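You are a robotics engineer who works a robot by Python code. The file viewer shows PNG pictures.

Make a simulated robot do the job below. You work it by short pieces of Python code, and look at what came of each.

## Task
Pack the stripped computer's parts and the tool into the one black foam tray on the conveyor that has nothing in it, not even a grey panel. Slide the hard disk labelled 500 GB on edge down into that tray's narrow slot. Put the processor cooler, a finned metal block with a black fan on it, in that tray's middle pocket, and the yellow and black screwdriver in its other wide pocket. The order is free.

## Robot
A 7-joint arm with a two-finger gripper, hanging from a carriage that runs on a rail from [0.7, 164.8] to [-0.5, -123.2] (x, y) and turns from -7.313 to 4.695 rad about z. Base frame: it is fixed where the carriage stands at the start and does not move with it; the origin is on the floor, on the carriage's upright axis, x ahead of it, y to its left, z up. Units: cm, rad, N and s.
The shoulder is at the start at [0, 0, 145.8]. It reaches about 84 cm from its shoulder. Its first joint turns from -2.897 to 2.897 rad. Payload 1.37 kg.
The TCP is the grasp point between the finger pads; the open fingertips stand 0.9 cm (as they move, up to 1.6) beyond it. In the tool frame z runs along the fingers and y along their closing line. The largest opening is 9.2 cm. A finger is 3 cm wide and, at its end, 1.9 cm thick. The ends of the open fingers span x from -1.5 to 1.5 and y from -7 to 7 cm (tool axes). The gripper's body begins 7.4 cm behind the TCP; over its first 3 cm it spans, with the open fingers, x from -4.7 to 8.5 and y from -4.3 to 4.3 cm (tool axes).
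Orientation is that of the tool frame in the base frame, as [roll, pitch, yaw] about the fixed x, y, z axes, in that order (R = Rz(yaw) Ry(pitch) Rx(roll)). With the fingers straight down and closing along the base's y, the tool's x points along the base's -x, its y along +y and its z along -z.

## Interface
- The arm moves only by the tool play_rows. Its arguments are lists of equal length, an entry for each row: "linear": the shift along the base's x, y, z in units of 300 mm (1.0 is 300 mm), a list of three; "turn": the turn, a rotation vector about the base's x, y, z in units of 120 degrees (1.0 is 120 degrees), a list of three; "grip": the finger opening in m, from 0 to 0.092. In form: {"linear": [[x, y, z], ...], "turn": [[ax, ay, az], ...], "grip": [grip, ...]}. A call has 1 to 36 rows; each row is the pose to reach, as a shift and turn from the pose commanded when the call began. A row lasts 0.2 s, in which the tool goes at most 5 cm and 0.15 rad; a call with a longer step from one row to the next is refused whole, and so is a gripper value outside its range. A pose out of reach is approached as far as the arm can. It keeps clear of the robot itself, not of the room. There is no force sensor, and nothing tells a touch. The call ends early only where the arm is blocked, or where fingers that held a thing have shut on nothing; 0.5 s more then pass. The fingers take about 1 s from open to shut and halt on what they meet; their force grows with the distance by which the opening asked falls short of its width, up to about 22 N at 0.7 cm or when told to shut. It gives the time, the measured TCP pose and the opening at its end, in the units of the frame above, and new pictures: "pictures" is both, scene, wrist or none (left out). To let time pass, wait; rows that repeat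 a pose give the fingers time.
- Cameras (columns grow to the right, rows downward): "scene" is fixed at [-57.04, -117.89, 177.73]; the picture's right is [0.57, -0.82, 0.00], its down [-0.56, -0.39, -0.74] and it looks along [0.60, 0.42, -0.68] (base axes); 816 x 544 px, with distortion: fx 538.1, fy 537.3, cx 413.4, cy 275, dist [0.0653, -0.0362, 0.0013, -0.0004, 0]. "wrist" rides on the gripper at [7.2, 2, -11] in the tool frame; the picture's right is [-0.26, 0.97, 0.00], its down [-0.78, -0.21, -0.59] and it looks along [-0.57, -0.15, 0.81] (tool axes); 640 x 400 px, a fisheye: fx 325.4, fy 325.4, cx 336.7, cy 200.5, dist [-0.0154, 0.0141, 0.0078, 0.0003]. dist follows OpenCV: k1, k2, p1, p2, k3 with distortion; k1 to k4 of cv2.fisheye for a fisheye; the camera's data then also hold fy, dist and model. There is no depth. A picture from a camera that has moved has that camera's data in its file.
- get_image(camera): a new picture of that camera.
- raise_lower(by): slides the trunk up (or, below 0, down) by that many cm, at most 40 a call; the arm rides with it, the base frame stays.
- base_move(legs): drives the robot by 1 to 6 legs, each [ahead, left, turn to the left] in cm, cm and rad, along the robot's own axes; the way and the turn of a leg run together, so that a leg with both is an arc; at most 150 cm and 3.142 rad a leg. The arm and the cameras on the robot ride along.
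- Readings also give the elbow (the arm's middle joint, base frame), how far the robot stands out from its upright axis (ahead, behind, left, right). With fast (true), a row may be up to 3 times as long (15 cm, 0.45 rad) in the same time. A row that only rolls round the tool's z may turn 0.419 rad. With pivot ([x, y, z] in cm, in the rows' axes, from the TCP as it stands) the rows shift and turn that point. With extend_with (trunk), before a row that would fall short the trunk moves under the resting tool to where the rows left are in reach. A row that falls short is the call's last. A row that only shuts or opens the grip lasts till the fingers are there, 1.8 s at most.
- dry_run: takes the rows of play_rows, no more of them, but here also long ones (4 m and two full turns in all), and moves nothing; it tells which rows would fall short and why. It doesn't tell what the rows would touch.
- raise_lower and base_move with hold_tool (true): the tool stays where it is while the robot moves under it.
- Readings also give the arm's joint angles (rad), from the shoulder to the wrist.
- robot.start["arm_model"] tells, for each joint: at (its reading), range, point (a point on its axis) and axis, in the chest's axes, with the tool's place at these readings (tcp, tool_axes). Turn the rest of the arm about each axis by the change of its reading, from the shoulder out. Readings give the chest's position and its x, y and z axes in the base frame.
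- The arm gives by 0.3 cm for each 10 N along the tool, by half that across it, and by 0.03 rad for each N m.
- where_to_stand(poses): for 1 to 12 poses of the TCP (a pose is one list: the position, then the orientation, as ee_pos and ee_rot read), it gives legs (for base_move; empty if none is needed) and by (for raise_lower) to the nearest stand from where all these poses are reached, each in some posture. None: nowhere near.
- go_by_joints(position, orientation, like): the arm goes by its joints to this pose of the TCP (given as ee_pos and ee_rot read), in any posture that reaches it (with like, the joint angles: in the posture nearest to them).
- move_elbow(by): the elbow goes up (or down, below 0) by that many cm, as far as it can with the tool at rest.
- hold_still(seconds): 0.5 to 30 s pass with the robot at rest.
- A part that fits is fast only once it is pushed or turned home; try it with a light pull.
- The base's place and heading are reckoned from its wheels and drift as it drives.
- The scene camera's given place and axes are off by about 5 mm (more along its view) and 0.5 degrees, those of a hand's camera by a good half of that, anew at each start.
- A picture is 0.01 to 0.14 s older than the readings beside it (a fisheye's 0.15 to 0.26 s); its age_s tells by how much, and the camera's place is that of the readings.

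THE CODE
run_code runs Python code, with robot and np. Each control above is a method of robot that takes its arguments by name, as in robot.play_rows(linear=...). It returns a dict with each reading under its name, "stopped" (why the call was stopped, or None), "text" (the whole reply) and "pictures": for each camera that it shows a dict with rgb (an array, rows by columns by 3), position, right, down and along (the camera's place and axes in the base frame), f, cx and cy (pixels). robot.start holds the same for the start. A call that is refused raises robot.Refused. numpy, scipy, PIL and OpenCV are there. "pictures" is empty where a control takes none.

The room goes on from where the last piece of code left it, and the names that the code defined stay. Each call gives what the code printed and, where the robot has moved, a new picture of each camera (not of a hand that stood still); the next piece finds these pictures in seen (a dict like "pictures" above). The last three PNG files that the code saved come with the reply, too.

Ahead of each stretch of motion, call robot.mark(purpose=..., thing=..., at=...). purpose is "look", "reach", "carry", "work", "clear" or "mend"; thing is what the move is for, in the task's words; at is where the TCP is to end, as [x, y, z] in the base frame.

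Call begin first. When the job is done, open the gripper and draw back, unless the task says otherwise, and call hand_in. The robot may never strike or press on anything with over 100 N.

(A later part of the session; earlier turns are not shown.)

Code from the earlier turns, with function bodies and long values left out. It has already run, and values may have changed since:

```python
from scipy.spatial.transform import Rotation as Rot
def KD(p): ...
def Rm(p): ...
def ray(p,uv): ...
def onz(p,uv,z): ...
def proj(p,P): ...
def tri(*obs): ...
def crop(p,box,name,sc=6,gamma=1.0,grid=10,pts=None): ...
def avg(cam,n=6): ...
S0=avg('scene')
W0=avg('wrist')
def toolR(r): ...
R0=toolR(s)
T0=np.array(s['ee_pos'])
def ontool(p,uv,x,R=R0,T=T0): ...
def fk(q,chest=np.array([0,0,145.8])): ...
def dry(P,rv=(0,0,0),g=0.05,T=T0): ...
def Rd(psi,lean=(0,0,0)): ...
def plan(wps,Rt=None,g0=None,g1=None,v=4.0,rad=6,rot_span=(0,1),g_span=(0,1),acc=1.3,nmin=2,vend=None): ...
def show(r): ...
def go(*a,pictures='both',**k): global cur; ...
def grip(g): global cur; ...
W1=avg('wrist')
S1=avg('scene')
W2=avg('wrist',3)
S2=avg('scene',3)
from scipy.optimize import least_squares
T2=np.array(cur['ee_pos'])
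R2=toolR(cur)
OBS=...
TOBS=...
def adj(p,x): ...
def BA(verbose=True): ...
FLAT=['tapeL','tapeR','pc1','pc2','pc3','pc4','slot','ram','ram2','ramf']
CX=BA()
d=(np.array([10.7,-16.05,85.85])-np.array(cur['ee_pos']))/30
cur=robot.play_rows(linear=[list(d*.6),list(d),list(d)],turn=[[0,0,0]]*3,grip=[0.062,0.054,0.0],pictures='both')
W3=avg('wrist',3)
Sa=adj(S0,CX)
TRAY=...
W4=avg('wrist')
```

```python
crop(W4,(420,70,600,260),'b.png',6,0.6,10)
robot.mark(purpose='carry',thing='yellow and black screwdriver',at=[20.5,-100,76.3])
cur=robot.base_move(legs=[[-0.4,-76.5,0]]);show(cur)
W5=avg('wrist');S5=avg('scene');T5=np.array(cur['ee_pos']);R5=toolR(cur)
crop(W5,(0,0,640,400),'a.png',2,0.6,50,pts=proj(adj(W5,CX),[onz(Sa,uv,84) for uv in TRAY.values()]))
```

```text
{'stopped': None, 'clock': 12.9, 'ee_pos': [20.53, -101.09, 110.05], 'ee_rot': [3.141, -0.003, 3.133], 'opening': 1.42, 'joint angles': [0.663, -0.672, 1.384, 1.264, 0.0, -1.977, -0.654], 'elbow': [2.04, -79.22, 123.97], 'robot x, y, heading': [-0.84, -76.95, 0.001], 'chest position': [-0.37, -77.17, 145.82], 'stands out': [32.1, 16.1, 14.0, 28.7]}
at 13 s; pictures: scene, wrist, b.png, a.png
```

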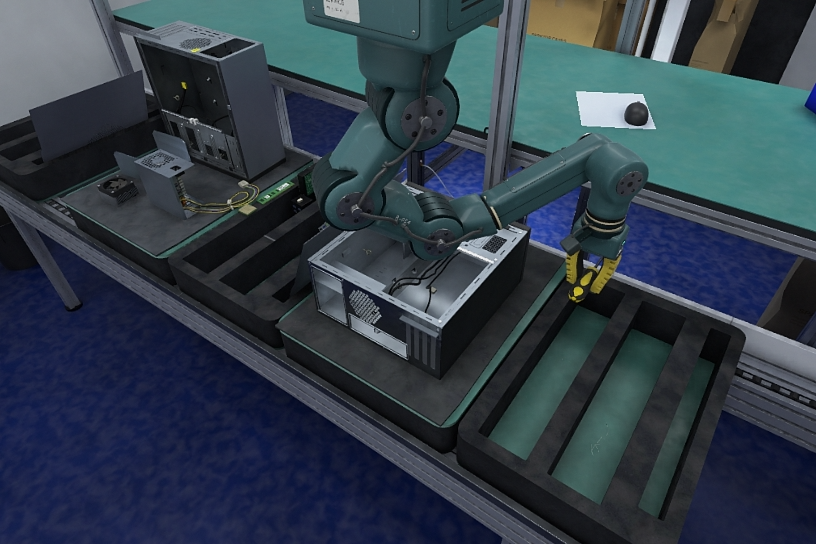

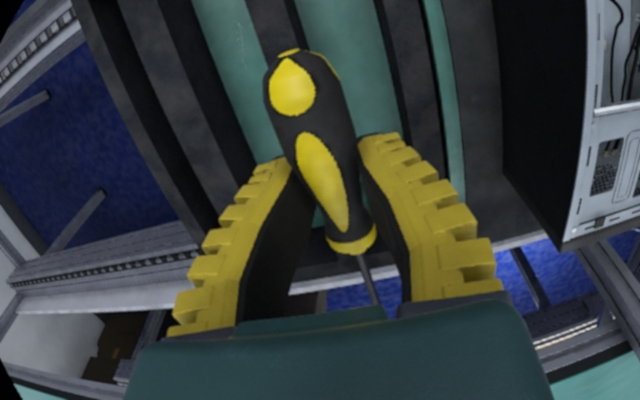

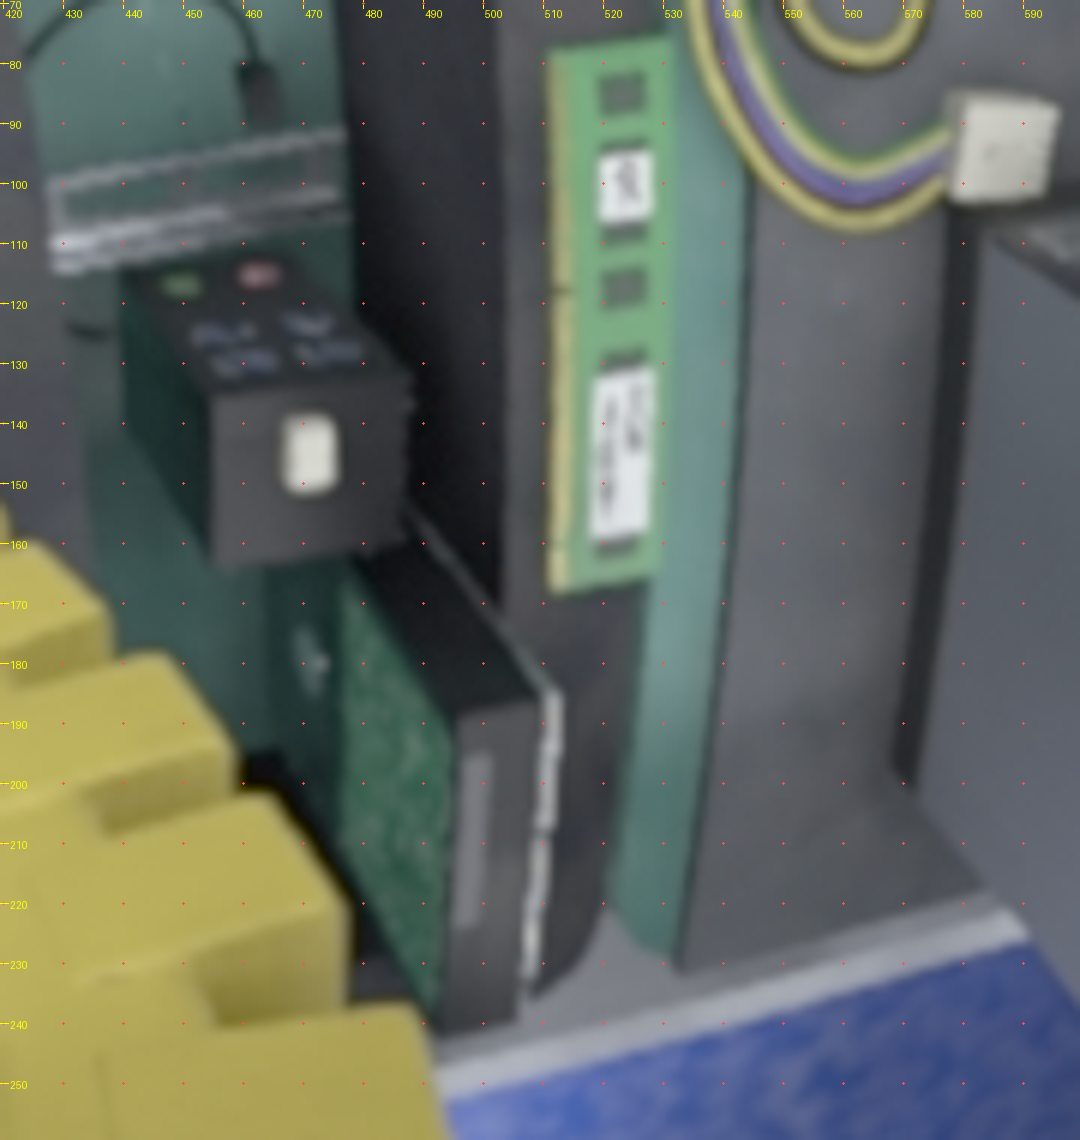

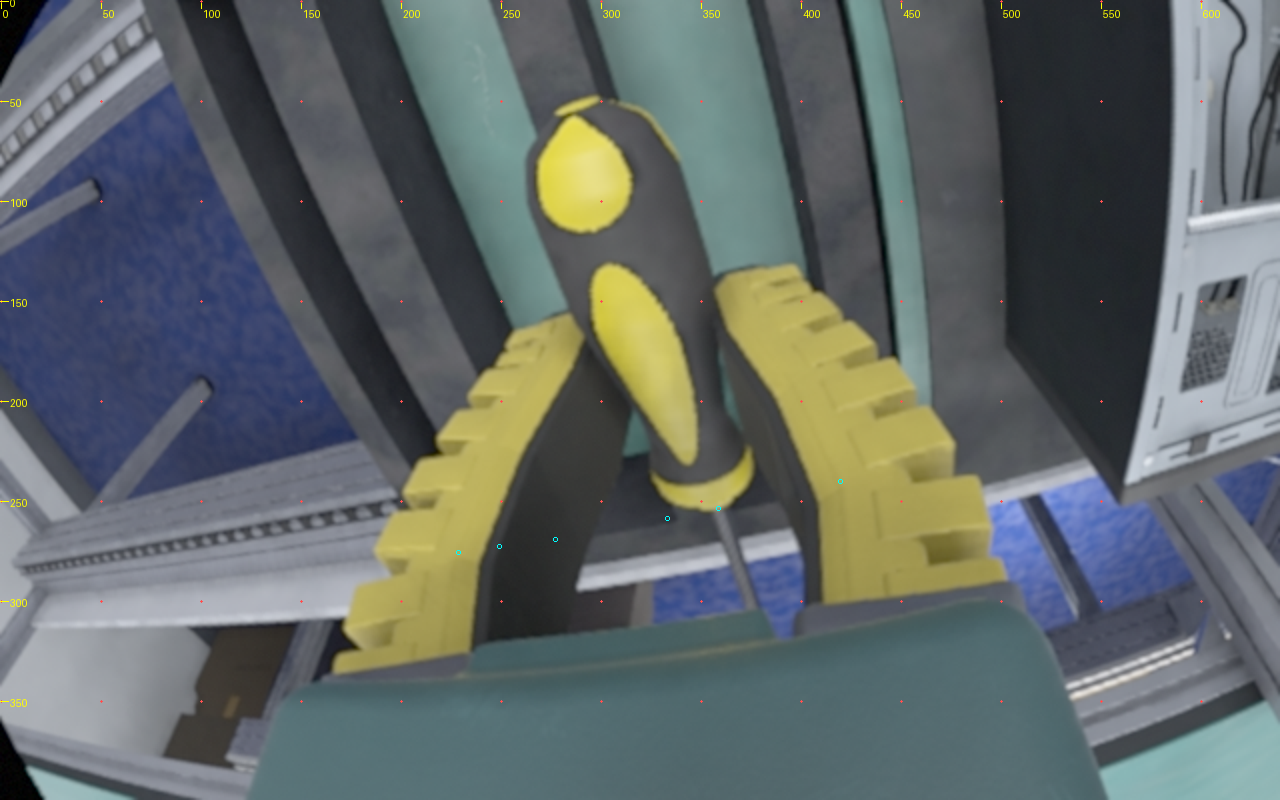

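```python
OBS['ram'].append((W4,(510.5,78)));OBS['ram2'].append((W4,(531.5,75.5)));OBS['ramf'].append((W4,(511,168.5)));OBS['conn'].append((W4,(586,94)))
OBS['tapeL'].append((W4,(373.5,13.5)));OBS['tapeR'].append((W4,(410.5,8)));OBS['cpu'].append((W4,(506,58)));OBS['cpu2'].append((W4,(533,22.5)))
OBS['disk1']=[(W4,(495,188)),(S0,(303,176.5))];OBS['disk2']=[(W4,(492.5,241.5)),(S0,(324,163))]
OBS['case2']=[(W5,(562,241)),(S0,(525,232))]
crop(S5,(540,200,660,320),'a.png',8,0.6,10)
crop(S0,(490,210,560,290),'b.png',10,0.6,10)
crop(W5,(170,0,460,180),'c.png',4,0.5,10)
```

```text
at 13 s; pictures: a.png, b.png, c.png
```

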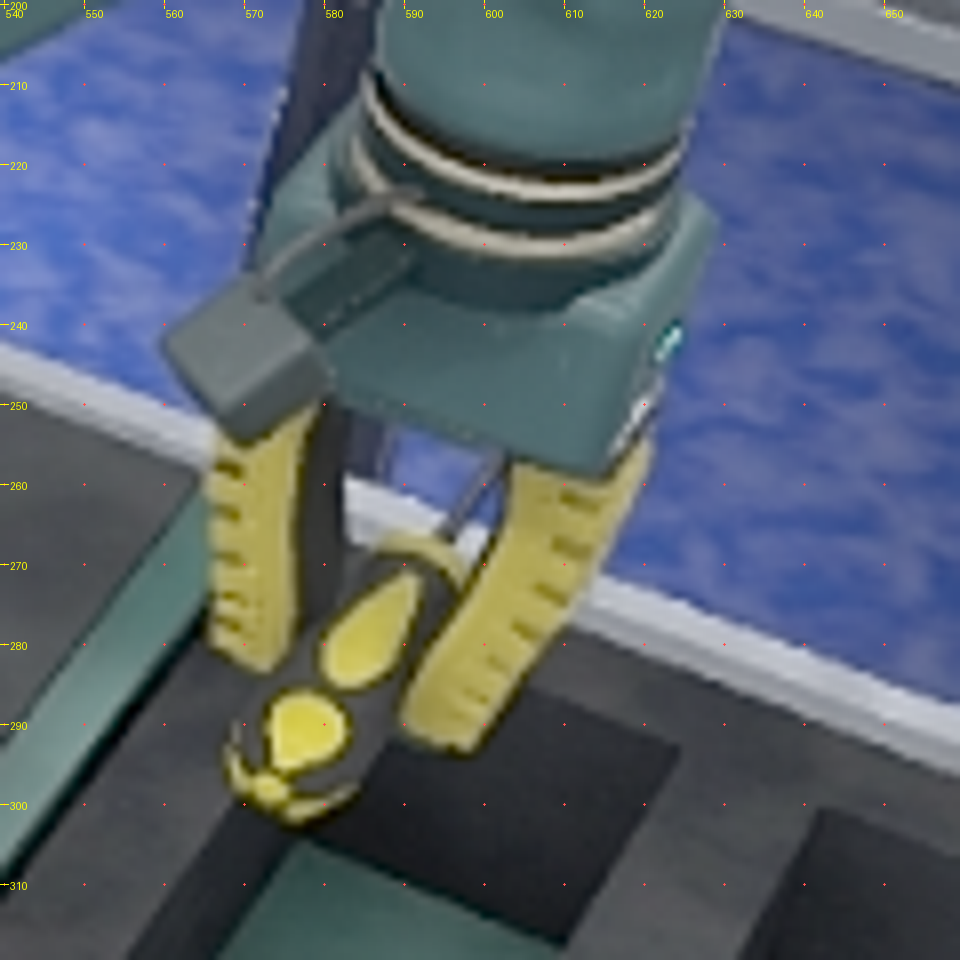

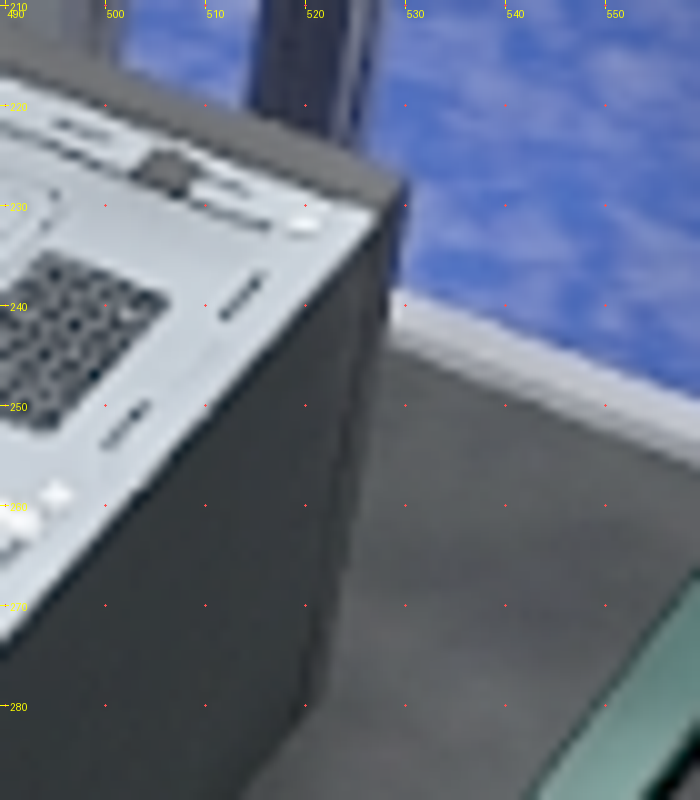

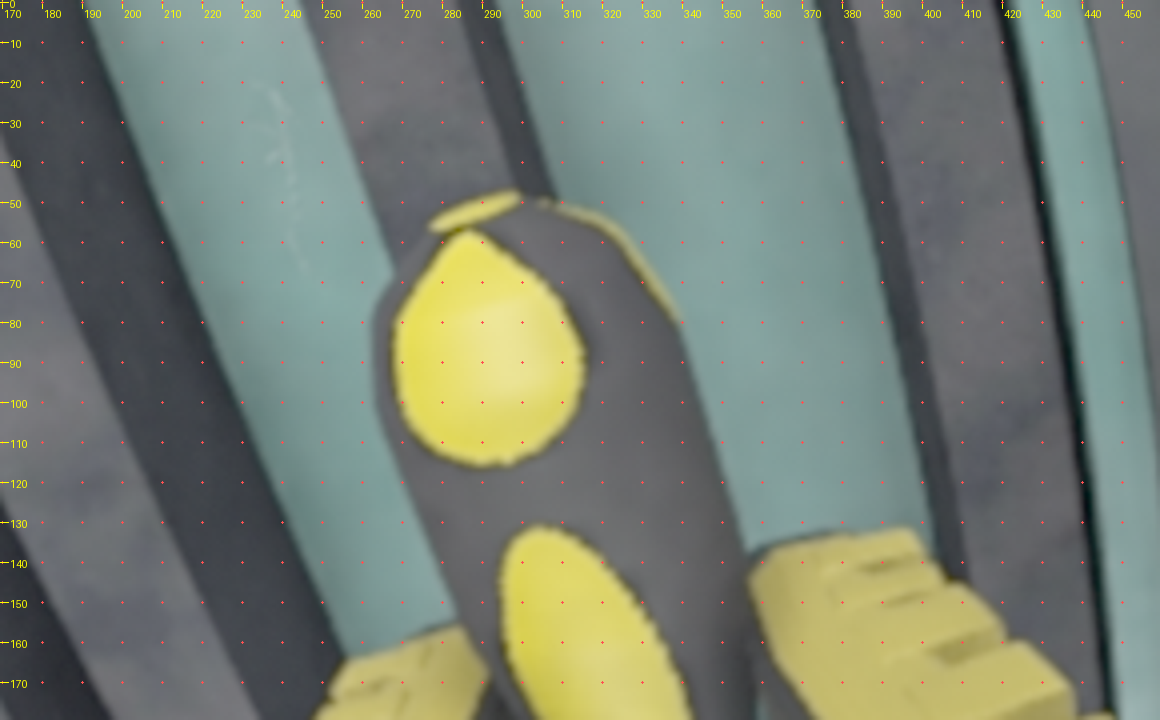

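```python
OBS['case2']=[(W5,(573.5,230.5)),(S0,(519.7,231.8))]
OBS['case3']=[(W5,(502,173)),(S0,(521.5,279))]
OBS['sl1']=[(W5,(342.5,231.5)),(S5,(591.3,271))]
OBS['sl2']=[(W5,(304.5,131)),(S5,(582.3,285.3))]
OBS['scr']=[(W5,(246,68)),(S0,(606,423.5))]
SYM=[(W1,(447,123),(214,179)),(W1,(407,133),(250,171)),(W0,(500,124),(172.5,201)),(W0,(458,127),(207,187))]
def toolcam(x):
    p=dict(W0);p['position']=np.array([7.2,2,-11.]);Rc=Rd(0).T@Rm(W0);p['right'],p['down'],p['along']=Rc.T
    return adj(p,x)
def BA(verbose=True):
    names=list(OBS);tn=list(TOBS)
    X0=[tri(*OBS[n])[0] for n in names]+[ontool(TOBS[n][0][0],TOBS[n][0][1],1.5,TOBS[n][0][3],TOBS[n][0][2]) for n in tn]
    ws=[];[ws.append(p) for n in names for p,uv in OBS[n] if p['model']=='fisheye' and not any(p is q for q in ws)]
    nw=len(ws)
    def cam(p,x):
        for i,q in enumerate(ws):
            if p is q:
                y=x[:12].copy();y[6:]+=x[12+6*i:18+6*i];return adj(p,y)
        return adj(p,x)
    def res(x):
        r=[x[:3]/np.array([.5,.5,.8]),x[3:6]/0.009,x[6:9]/.25,x[9:12]/0.005,(x[12:12+6*nw].reshape(-1,6)/np.array([.1]*3+[.002]*3)).ravel()]
        X=x[12+6*nw:].reshape(-1,3);C={}
        for n,P in zip(names,X):
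            for p,uv in OBS[n]:
                if id(p) not in C:C[id(p)]=cam(p,x)
                r.append((proj(C[id(p)],P)[0]-uv)/(0.9 if p['model']=='fisheye' else 0.6))
        for n,P in zip(tn,X[len(names):]):
            for p,uv,T,R in TOBS[n]: r.append((proj(adj(p,x),T+R@P)[0]-uv)/1.0)
            r.append([(P[0]-1.5)/0.1])
        tc=toolcam(x)
        for _,a,b in SYM:
            q=[]
            for uv in(a,b):
                o,d=ray(tc,uv);q.append(o+d*(1.5-o[0])/d[0])
            r.append([(q[0][1]+q[1][1])/0.15,(q[0][2]-q[1][2])/0.2])
        zs=np.array([X[names.index(n)][2] for n in FLAT]); r.append((zs-zs.mean())/0.15)
        return np.concatenate(r)
    o=least_squares(res,np.r_[np.zeros(12+6*nw),np.ravel(X0)],loss='soft_l1',x_scale='jac',max_nfev=40)
    if verbose:
        print(o.cost,o.x[:12].round(4))
        for n,P in zip(names+tn,o.x[12+6*nw:].reshape(-1,3)):print(n,P.round(2))
    return o.x[:12]
CX=BA();Sa=adj(S0,CX);Wa=adj(W5,CX)
for n,uv in TRAY.items(): print(n,onz(Sa,uv,84).round(1))
print('top',[onz(Wa,uv,84).round(2) for uv in [(286,10),(297,43),(384.5,10),(410,135)]])
print('floor',[onz(Wa,uv,74.2).round(2) for uv in [(295,10),(307,45),(375,10),(402,130)]])
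```

```text
16.484787124209717 [-0.3878 -0.0178  0.6841  0.0034 -0.0068  0.0023 -0.0046  0.0494 -0.0035
  0.0083  0.0059 -0.0029]
tapeL [ 16.32 -18.45  84.08]
tapeR [ 16.41 -14.32  84.  ]
leaf1 [ 13.05 -15.98  86.14]
leaf2 [  7.66 -15.95  87.01]
lab [12.13 -9.91 74.28]
screw [11.07 -7.06 74.57]
cpu [23.96 -3.36 84.44]
cpu2 [19.74  0.16 84.97]
ram [26.7  -3.   84.18]
ram2 [26.8   0.14 84.26]
ramf [40.28 -2.88 84.16]
conn [29.91  8.9  85.45]
pc1 [-2.92 -4.1  84.12]
pc2 [ -3.13 -14.25  84.16]
pc3 [ -3.   -18.44  84.13]
pc4 [ -3.12 -28.27  84.23]
slot [  0.51 -33.69  84.13]
case [  2.17 -81.59 101.35]
panel [  3.15 -45.6  104.02]
disk1 [40.01 -7.29 88.23]
disk2 [49.88 -7.18 88.28]
case2 [ 36.96 -80.64 101.3 ]
case3 [ 39.69 -82.02  85.19]
sl1 [  22.09 -101.25  110.72]
sl2 [  17.23 -101.33  110.91]
scr [  18.7  -113.54   76.08]
f1 [ 1.47 -5.02  0.66]
f0 [ 1.53 -7.18 -0.26]
w1a [ -3.1 -94.2  84. ]
w1b [  -3.3 -104.4   84. ]
w1c [  50.6 -104.4   84. ]
w1d [ 50.5 -94.4  84. ]
m_a [  -3.2 -108.5   84. ]
m_b [  -3.3 -118.5   84. ]
m_c [  50.7 -118.6   84. ]
m_d [  50.6 -108.7   84. ]
n_a [ 1.000e-01 -1.238e+02  8.400e+01]
n_b [   0.2 -128.    84. ]
n_c [  50.5 -128.2   84. ]
n_d [  50.5 -123.9   84. ]
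top [array([  12.84, -104.54,   84.  ]), array([  16.89, -104.51,   84.  ]), array([ 15.69, -94.2 ,  84.  ]), array([ 31.54, -94.33,  84.  ])]
floor [array([  13.13, -104.78,   74.2 ]), array([  18.56, -104.66,   74.2 ]), array([ 16.05, -94.19,  74.2 ]), array([ 35.2 , -94.18,  74.2 ])]
at 13 s; pictures: none, as the robot has not moved
```

```python
robot.mark(purpose='carry',thing='yellow and black screwdriver',at=[20,-99.4,76.05])
go([[20,-99.4,94],[20,-99.4,76.05]],Rd(0),0.0,rad=5,vend=0.6)
W6=avg('wrist');S6=avg('scene')
crop(W6,(0,0,640,400),'a.png',2,0.6,50)
crop(S6,(480,260,640,420),'b.png',6,0.6,10)
```

```text
14 rows
{'stopped': None, 'clock': 15.9, 'ee_pos': [19.94, -99.53, 76.14], 'ee_rot': [-3.141, -0.002, -3.141], 'opening': 1.46, 'joint angles': [0.627, -0.143, 0.588, 0.522, -0.003, -0.969, -0.625], 'elbow': [5.8, -81.93, 117.91], 'robot x, y, heading': [-0.85, -76.98, 0.001], 'chest position': [-0.38, -77.21, 145.77], 'stands out': [32.1, 9.9, 9.4, 26.9]}
at 16 s; pictures: scene, wrist, a.png, b.png
```

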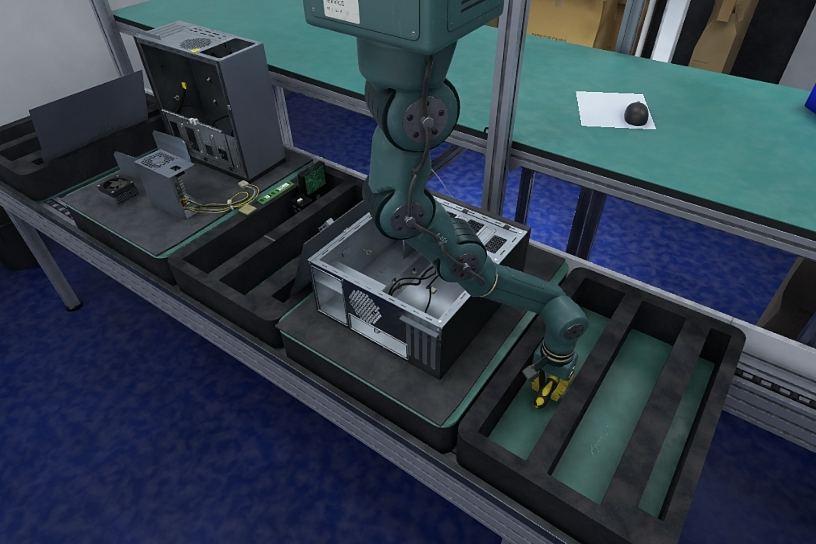

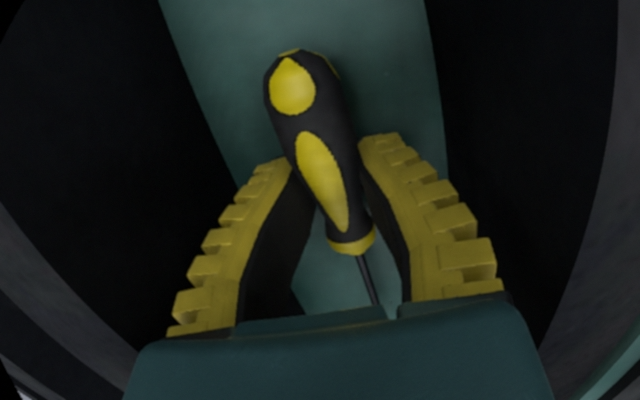

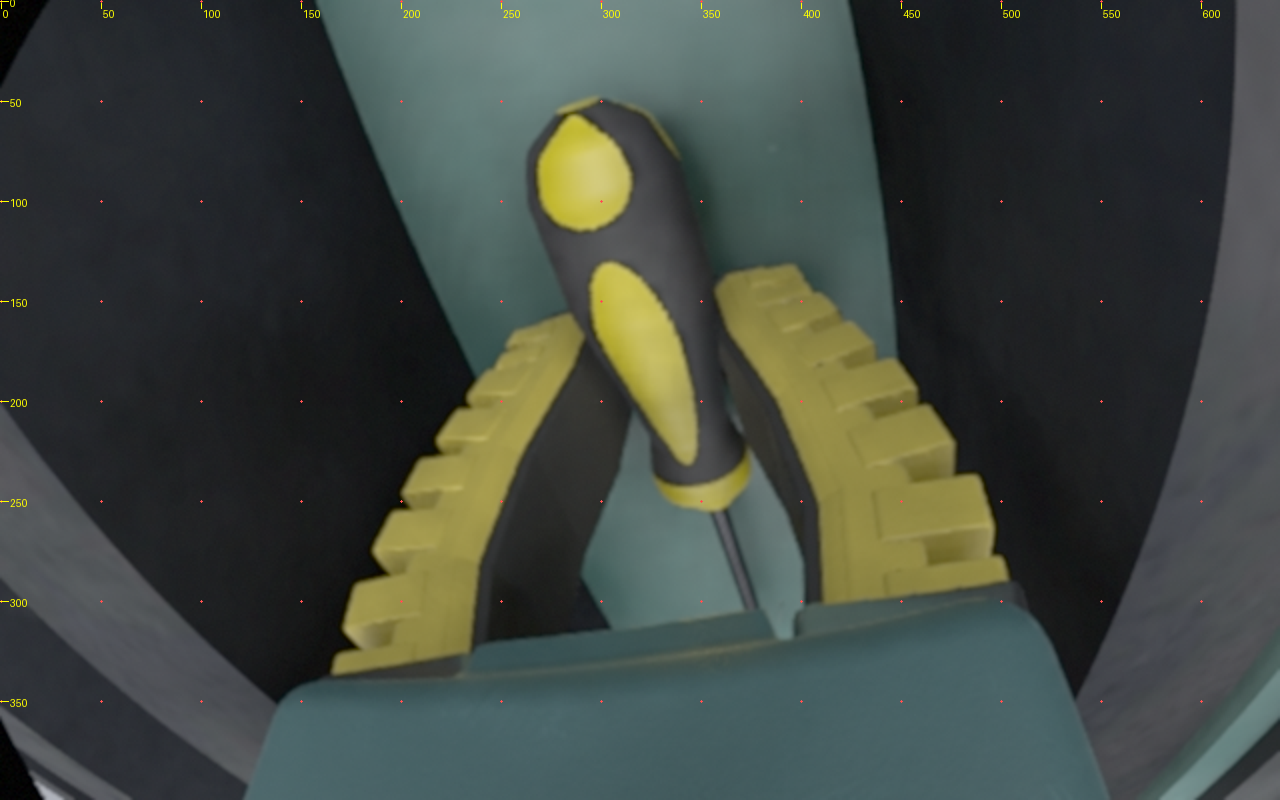

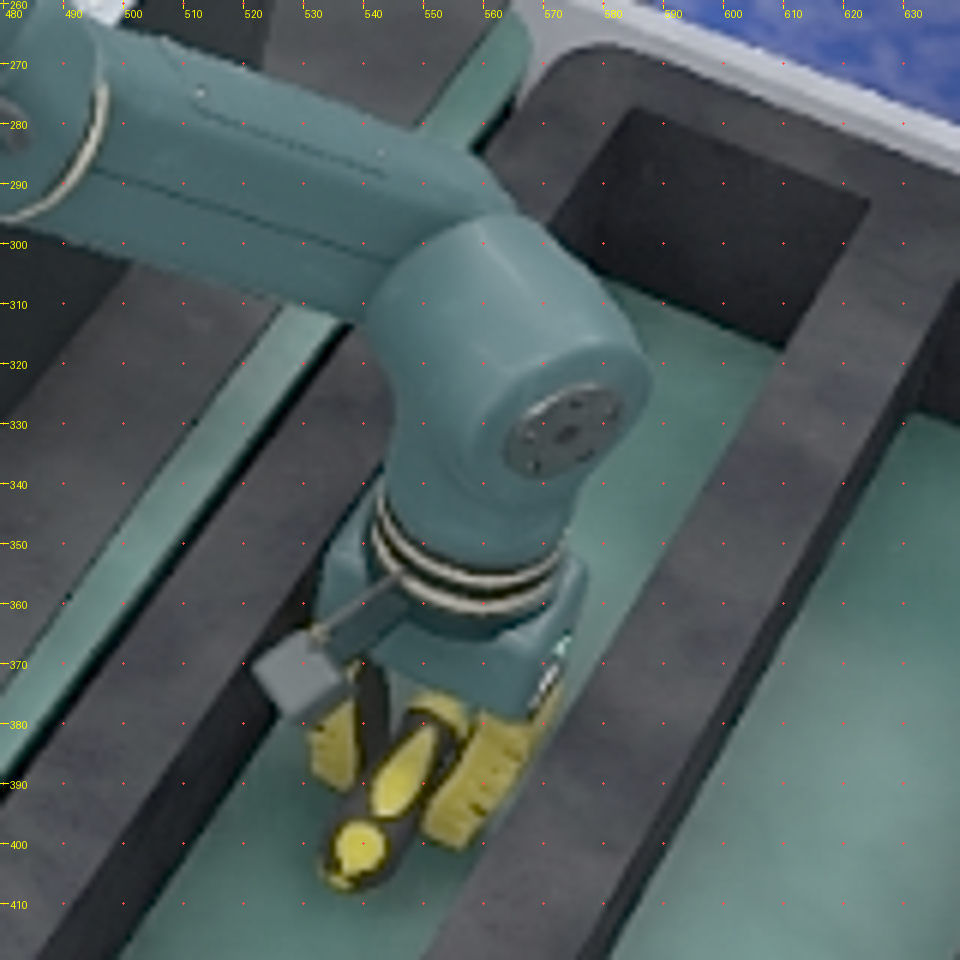

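```python
Wa=adj(W6,CX)
for z in (73.7,74.2,74.7): print(z,[onz(Wa,uv,z).round(2) for uv in [(197.5,100),(440,100)]])
w=onz(Wa,(440,100),74.2)[1]-onz(Wa,(197.5,100),74.2)[1]
if 9.8<w<10.8:
    robot.mark(purpose='clear',thing='yellow and black screwdriver',at=[7,-108,109])
    grip(0.044)
    go([[20,-99.5,97],[7,-108,109]],Rd(0),0.044,0.092,g_span=(0.45,1),rad=9)
    W7=avg('wrist');S7=avg('scene')
    crop(W7,(0,0,640,400),'a.png',2,0.6,50)
for z in (88,89,90,91):
  print('cool',z,[onz(Sa,uv,z).round(1) for uv in [(98,185),(112,191.5),(131,181.3),(117,175.3)]])
print(onz(Sa,(118,206.5),85))
print('psu',onz(Sa,(187,218),85),onz(Sa,(150,202),85),onz(Sa,(133.5,161.5),99),onz(Sa,(169,177.5),99))
print('tower',onz(Sa,(249,182),85),onz(Sa,(286,160),85),onz(Sa,(219,60),122))
print('bracket',onz(Sa,(120,172),85),onz(Sa,(134,178.5),85))
print('far panel',onz(Sa,(43,162),84),onz(Sa,(28.5,110),104))
```

```text
73.7 [array([  15.14, -104.65,   73.7 ]), array([ 18.08, -94.12,  73.7 ])]
74.2 [array([  15.06, -104.39,   74.2 ]), array([ 17.89, -94.24,  74.2 ])]
74.7 [array([  14.97, -104.13,   74.7 ]), array([ 17.7 , -94.37,  74.7 ])]
{'stopped': None, 'clock': 16.6, 'ee_pos': [20.02, -99.59, 75.93], 'ee_rot': [-3.141, 0.0, 3.141], 'opening': 4.55, 'joint angles': [0.63, -0.138, 0.583, 0.518, 0.0, -0.963, -0.632], 'elbow': [5.87, -81.73, 117.67], 'robot x, y, heading': [-0.85, -76.98, 0.001], 'chest position': [-0.37, -77.2, 145.76], 'stands out': [32.1, 9.9, 9.4, 27.0]}
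13 rows
{'stopped': None, 'clock': 19.6, 'ee_pos': [6.85, -107.97, 109.09], 'ee_rot': [3.139, 0.003, -3.14], 'opening': 9.14, 'joint angles': [1.147, -0.717, 1.415, 1.22, 0.003, -1.918, -1.148], 'elbow': [0.24, -79.51, 124.81], 'robot x, y, heading': [-0.85, -76.98, 0.001], 'chest position': [-0.43, -77.22, 146.43], 'stands out': [32.1, 11.5, 17.6, 37.8]}
cool 88 [array([ 2.4, 39.2, 88. ]), array([ 2.7, 32.8, 88. ]), array([ 9.1, 33.2, 88. ]), array([ 8.7, 39.6, 88. ])]
cool 89 [array([ 1.7, 37.5, 89. ]), array([ 2. , 31.1, 89. ]), array([ 8.3, 31.5, 89. ]), array([ 8. , 37.8, 89. ])]
cool 90 [array([ 1. , 35.7, 90. ]), array([ 1.3, 29.4, 90. ]), array([ 7.6, 29.8, 90. ]), array([ 7.2, 36.1, 90. ])]
cool 91 [array([ 0.4, 34. , 91. ]), array([ 0.7, 27.7, 91. ]), array([ 6.9, 28.1, 91. ]), array([ 6.5, 34.3, 91. ])]
[ 1.04257751 29.33126028 85.        ]
psu [ 8.74218375  8.41701752 85.        ] [ 7.7067641  23.81472586 85.        ] [ 7.39924425 22.98865358 99.        ] [ 7.78386733  8.19018198 99.        ]
tower [31.84147946  8.32861595 85.        ] [48.02025266  8.43690352 85.        ] [ 32.87770395   9.25412583 122.        ]
bracket [12.58752236 45.82960816 85.        ] [12.7905243  38.91702154 85.        ]
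far panel [ 2.78512895 73.26976171 84.        ] [  3.48071157  64.94771877 104.        ]
at 20 s; pictures: scene, wrist, a.png
```

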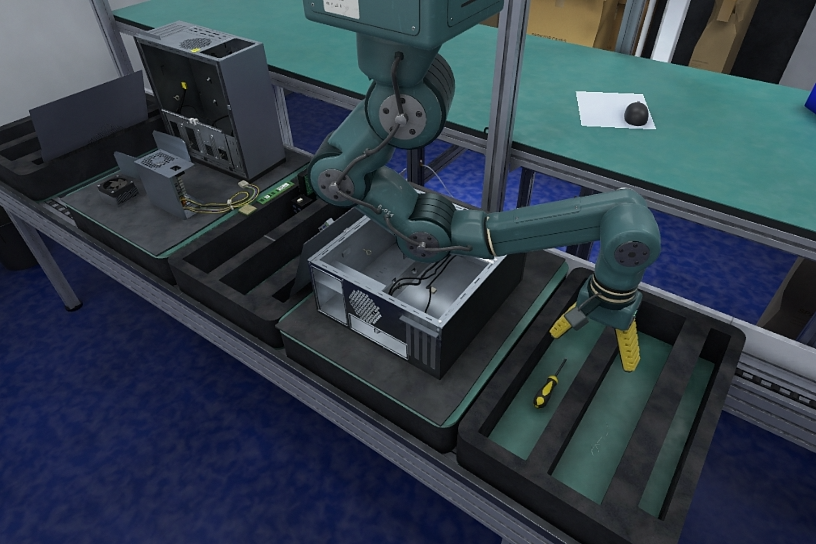

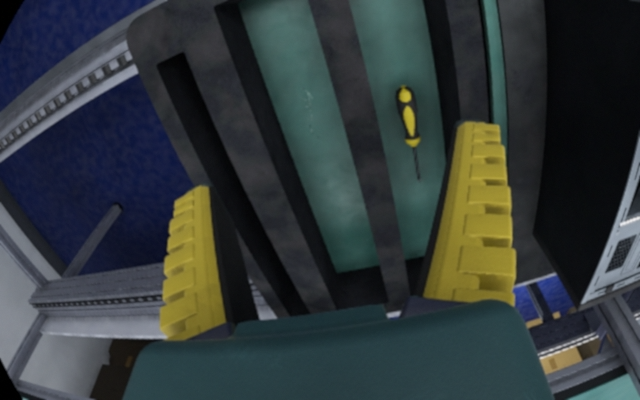

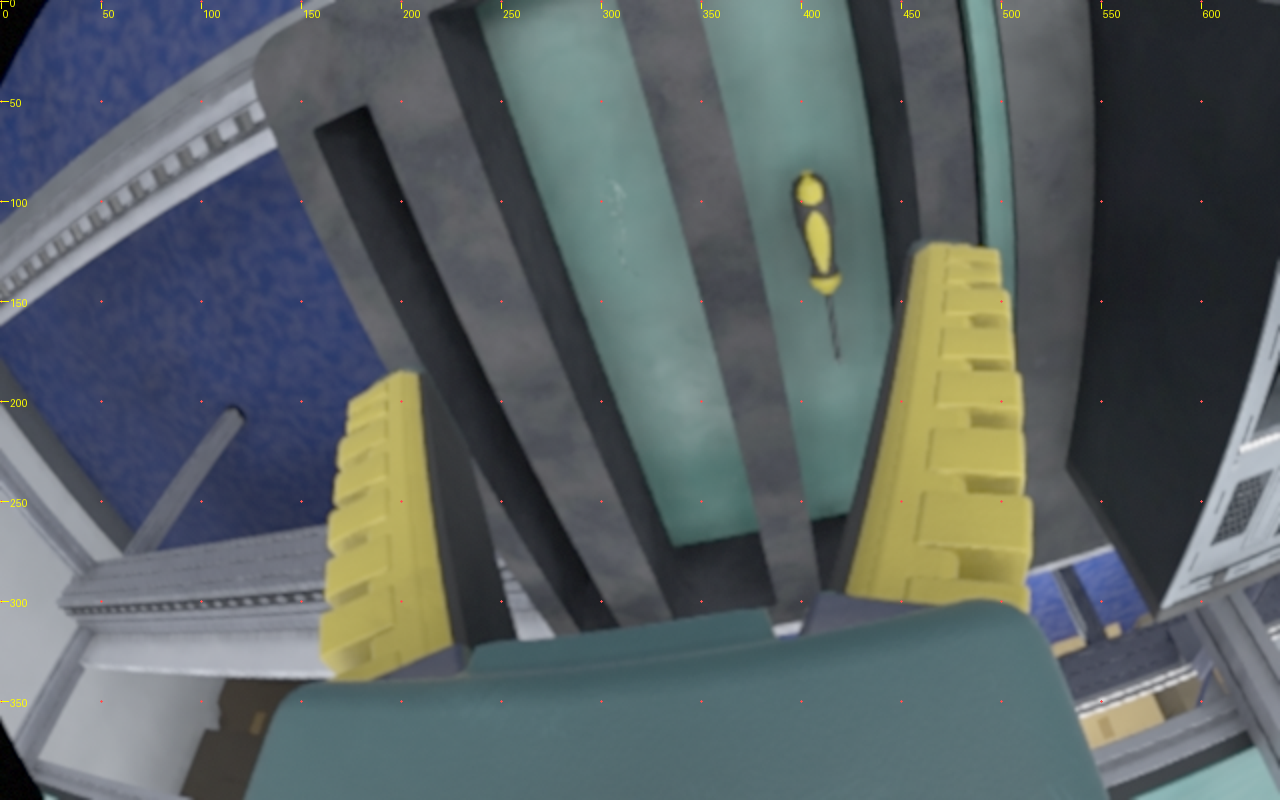

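```python
robot.mark(purpose='reach',thing='processor cooler',at=[4.3,32.7,88.3])
cur=robot.base_move(legs=[[0.6,139.5,0]]);show(cur)
W8=avg('wrist');S8=avg('scene')
crop(W8,(0,0,640,400),'a.png',2,0.6,50)
crop(W8,(250,0,410,130),'b.png',8,0.6,10)
```

```text
{'stopped': None, 'clock': 26.6, 'ee_pos': [7.85, 31.92, 109.08], 'ee_rot': [3.14, -0.002, -3.133], 'opening': 9.14, 'joint angles': [1.145, -0.719, 1.415, 1.22, 0.002, -1.918, -1.147], 'elbow': [1.62, 60.29, 124.51], 'robot x, y, heading': [0.21, 62.94, 0.008], 'chest position': [0.32, 62.61, 146.2], 'stands out': [32.1, 11.5, 17.6, 37.8]}
at 27 s; pictures: scene, wrist, a.png, b.png
```

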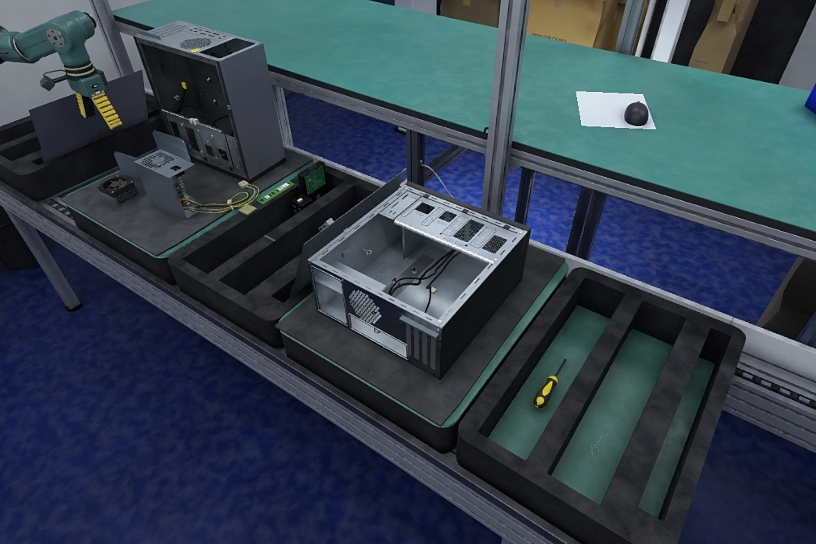

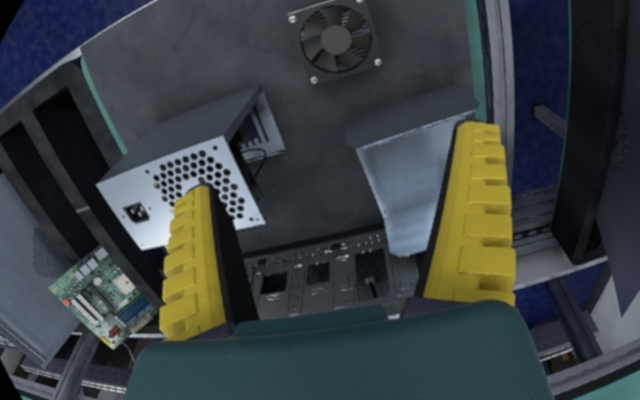

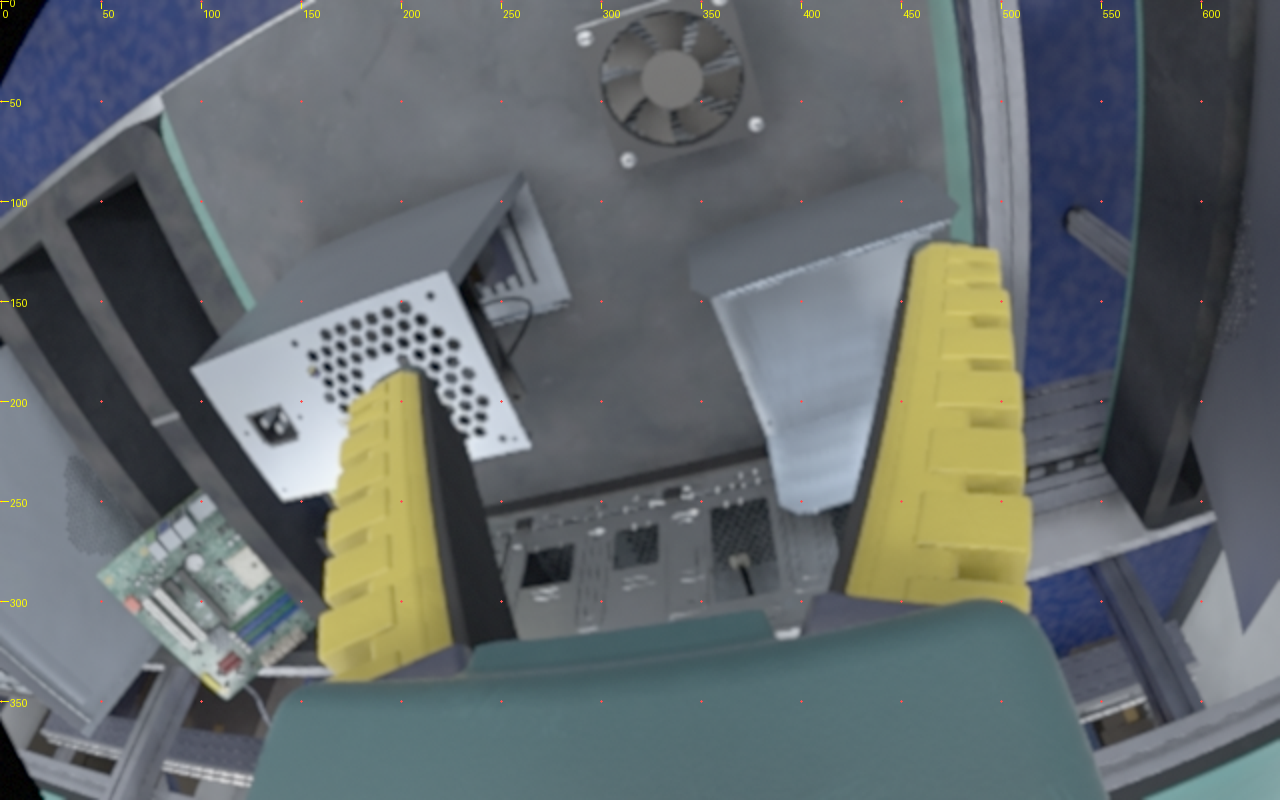

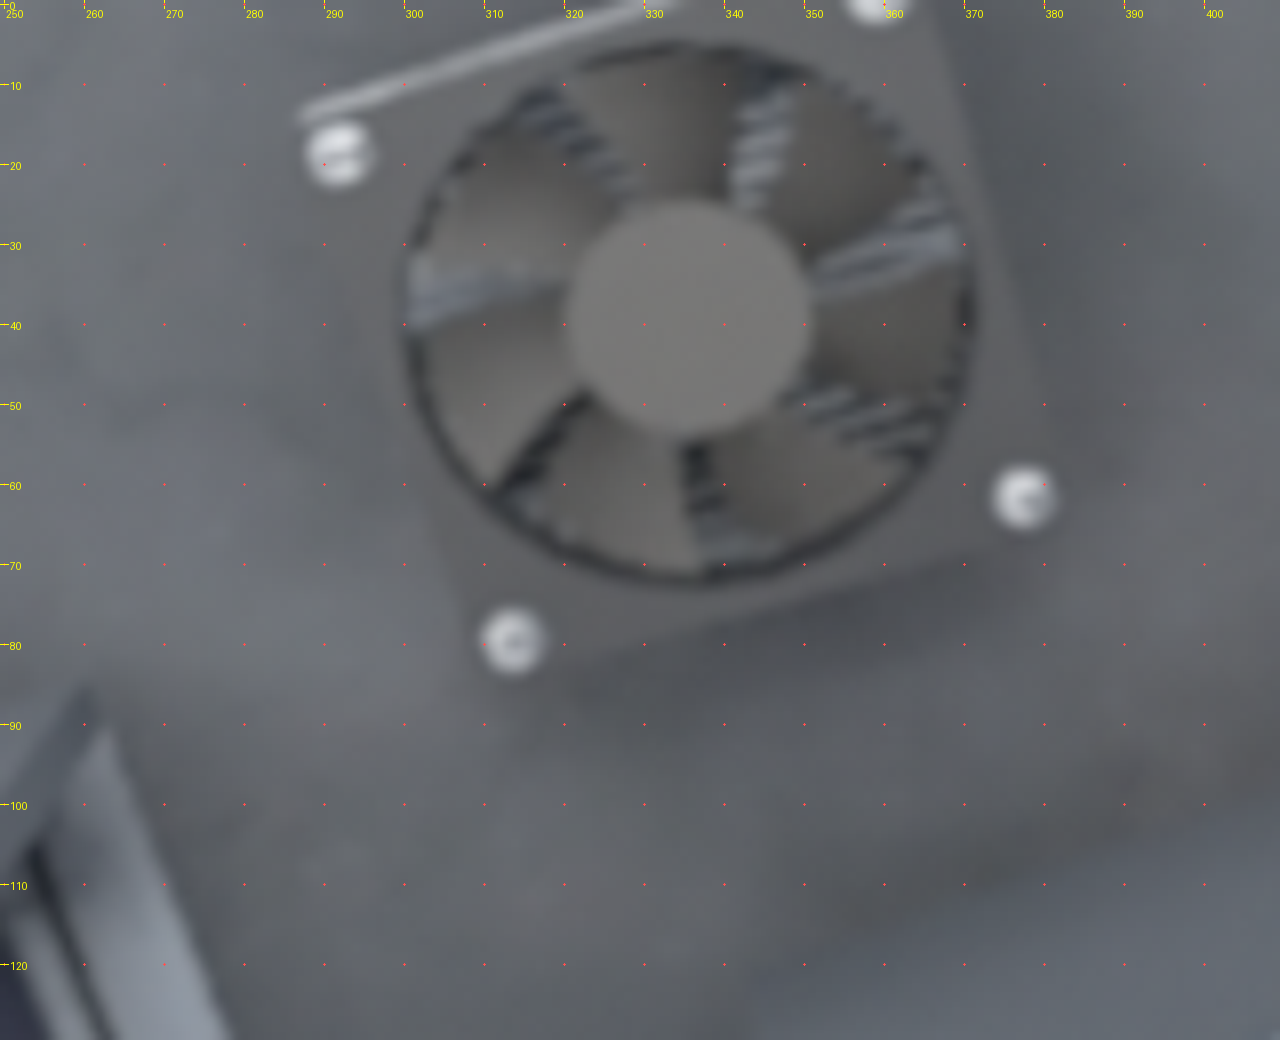

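```python
OBS['c1']=[(W8,(291.8,18.7)),(S0,(112,191.5))]
OBS['c2']=[(W8,(313.6,79.5)),(S0,(131,181.3))]
OBS['c3']=[(W8,(377.5,61.5)),(S0,(117,175.3))]
OBS['c4']=[(W8,(359.2,-1.3)),(S0,(98,185))]
OBS['psu1']=[(W8,(222.5,135)),(S1,(133.5,161.3))]
OBS['psu2']=[(W8,(95.5,184)),(S1,(169,177.5))]
OBS['psu3']=[(W8,(265.5,223)),(S1,(160,148.5))]
OBS['n_a']=[(W7,(183,51.5)),(S0,TRAY['n_a'])]
OBS['n_b']=[(W7,(156.5,64.5)),(S0,TRAY['n_b'])]
OBS['m_b']=[(W7,(214,7)),(S0,TRAY['m_b'])]
OBS['mat']=[(W8,(81,47)),(S0,(155.5,255)) ]
OBS['case3'].append((W7,(533,233)))
FLAT+=['n_a','n_b','m_b']
OBS.pop('scr');OBS.pop('cpu2')
CX=BA();Sa=adj(S0,CX);Wa=adj(W8,CX)
for z in (89.5,90,90.5):print([onz(Wa,OBS[n][0][1],z).round(2) for n in('c1','c2','c3','c4')])
print([onz(Wa,uv,90).round(2) for uv in [(287,16),(310,85.5),(383.5,65),(366,3)]])
```

```text
16.252567294418384 [-0.4221 -0.0416  0.523   0.0026 -0.0062  0.0048  0.0271  0.046   0.0065
  0.0074  0.0039 -0.0016]
tapeL [ 16.34 -18.48  84.12]
tapeR [ 16.43 -14.35  84.04]
leaf1 [ 13.08 -16.    86.16]
leaf2 [  7.69 -15.95  87.03]
lab [12.18 -9.95 74.31]
screw [11.13 -7.09 74.55]
cpu [24.   -3.43 84.47]
ram [26.73 -3.07 84.22]
ram2 [2.684e+01 6.000e-02 8.430e+01]
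ramf [40.3  -2.98 84.21]
conn [29.97  8.82 85.47]
pc1 [-2.89 -4.15 84.19]
pc2 [ -3.12 -14.28  84.23]
pc3 [ -3.   -18.47  84.19]
pc4 [ -3.13 -28.28  84.28]
slot [  0.51 -33.69  84.16]
case [  2.09 -81.65 101.35]
panel [  3.15 -45.62 104.01]
disk1 [40.11 -7.32 88.17]
disk2 [50.01 -7.22 88.2 ]
case2 [ 36.94 -80.77 101.26]
case3 [ 39.97 -81.96  84.74]
sl1 [  22.27 -101.34  110.48]
sl2 [  17.29 -101.4   110.72]
c1 [ 1.55 29.69 89.92]
c2 [ 7.75 29.99 89.94]
c3 [ 7.44 36.21 89.98]
c4 [ 1.27 35.92 89.98]
psu1 [ 7.74 23.45 98.84]
psu2 [ 7.99  8.42 98.88]
psu3 [16.41 23.62 98.85]
n_a [  -0.24 -123.89   84.27]
n_b [  -0.21 -128.06   84.23]
m_b [  -3.62 -118.6    84.19]
mat [-6.17  2.04 84.71]
f1 [ 1.47 -5.02  0.66]
f0 [ 1.53 -7.17 -0.27]
[array([ 1.59, 29.62, 89.5 ]), array([ 7.87, 29.93, 89.5 ]), array([ 7.58, 36.23, 89.5 ]), array([ 1.32, 35.94, 89.5 ])]
[array([ 1.57, 29.69, 90.  ]), array([ 7.76, 30.  , 90.  ]), array([ 7.47, 36.19, 90.  ]), array([ 1.31, 35.9 , 90.  ])]
[array([ 1.56, 29.76, 90.5 ]), array([ 7.64, 30.06, 90.5 ]), array([ 7.36, 36.16, 90.5 ]), array([ 1.3 , 35.87, 90.5 ])]
[array([ 1.2 , 29.35, 90.  ]), array([ 8.24, 29.5 , 90.  ]), array([ 7.92, 36.67, 90.  ]), array([ 1.83, 36.4 , 90.  ])]
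at 27 s; pictures: none, as the robot has not moved
```

```python
robot.mark(purpose='reach',thing='processor cooler',at=[4.55,32.93,87.9])
go([[4.55,32.93,97],[4.55,32.93,87.9]],Rd(0.047),0.092,rad=4,vend=0.7,rot_span=(0,.6))
W9=avg('wrist');S9=avg('scene')
crop(W9,(130,20,540,340),'a.png',3,0.6,20,pts=proj(adj(W9,CX),[[1.55,29.69,89.92],[7.75,29.99,89.94],[7.44,36.21,89.98],[1.27,35.92,89.98]]))
crop(S9,(60,110,190,220),'b.png',8,0.6,10)
```

```text
10 rows
{'stopped': None, 'clock': 28.9, 'ee_pos': [4.65, 32.51, 89.81], 'ee_rot': [3.064, 0.015, -3.08], 'opening': 8.6, 'joint angles': [1.26, -0.49, 1.002, 0.89, 0.035, -1.473, -1.318], 'elbow': [1.28, 59.41, 120.63], 'robot x, y, heading': [0.21, 62.97, 0.008], 'chest position': [0.31, 62.61, 146.24], 'stands out': [32.1, 9.4, 14.8, 37.2]}
at 29 s; pictures: scene, wrist, a.png, b.png
```

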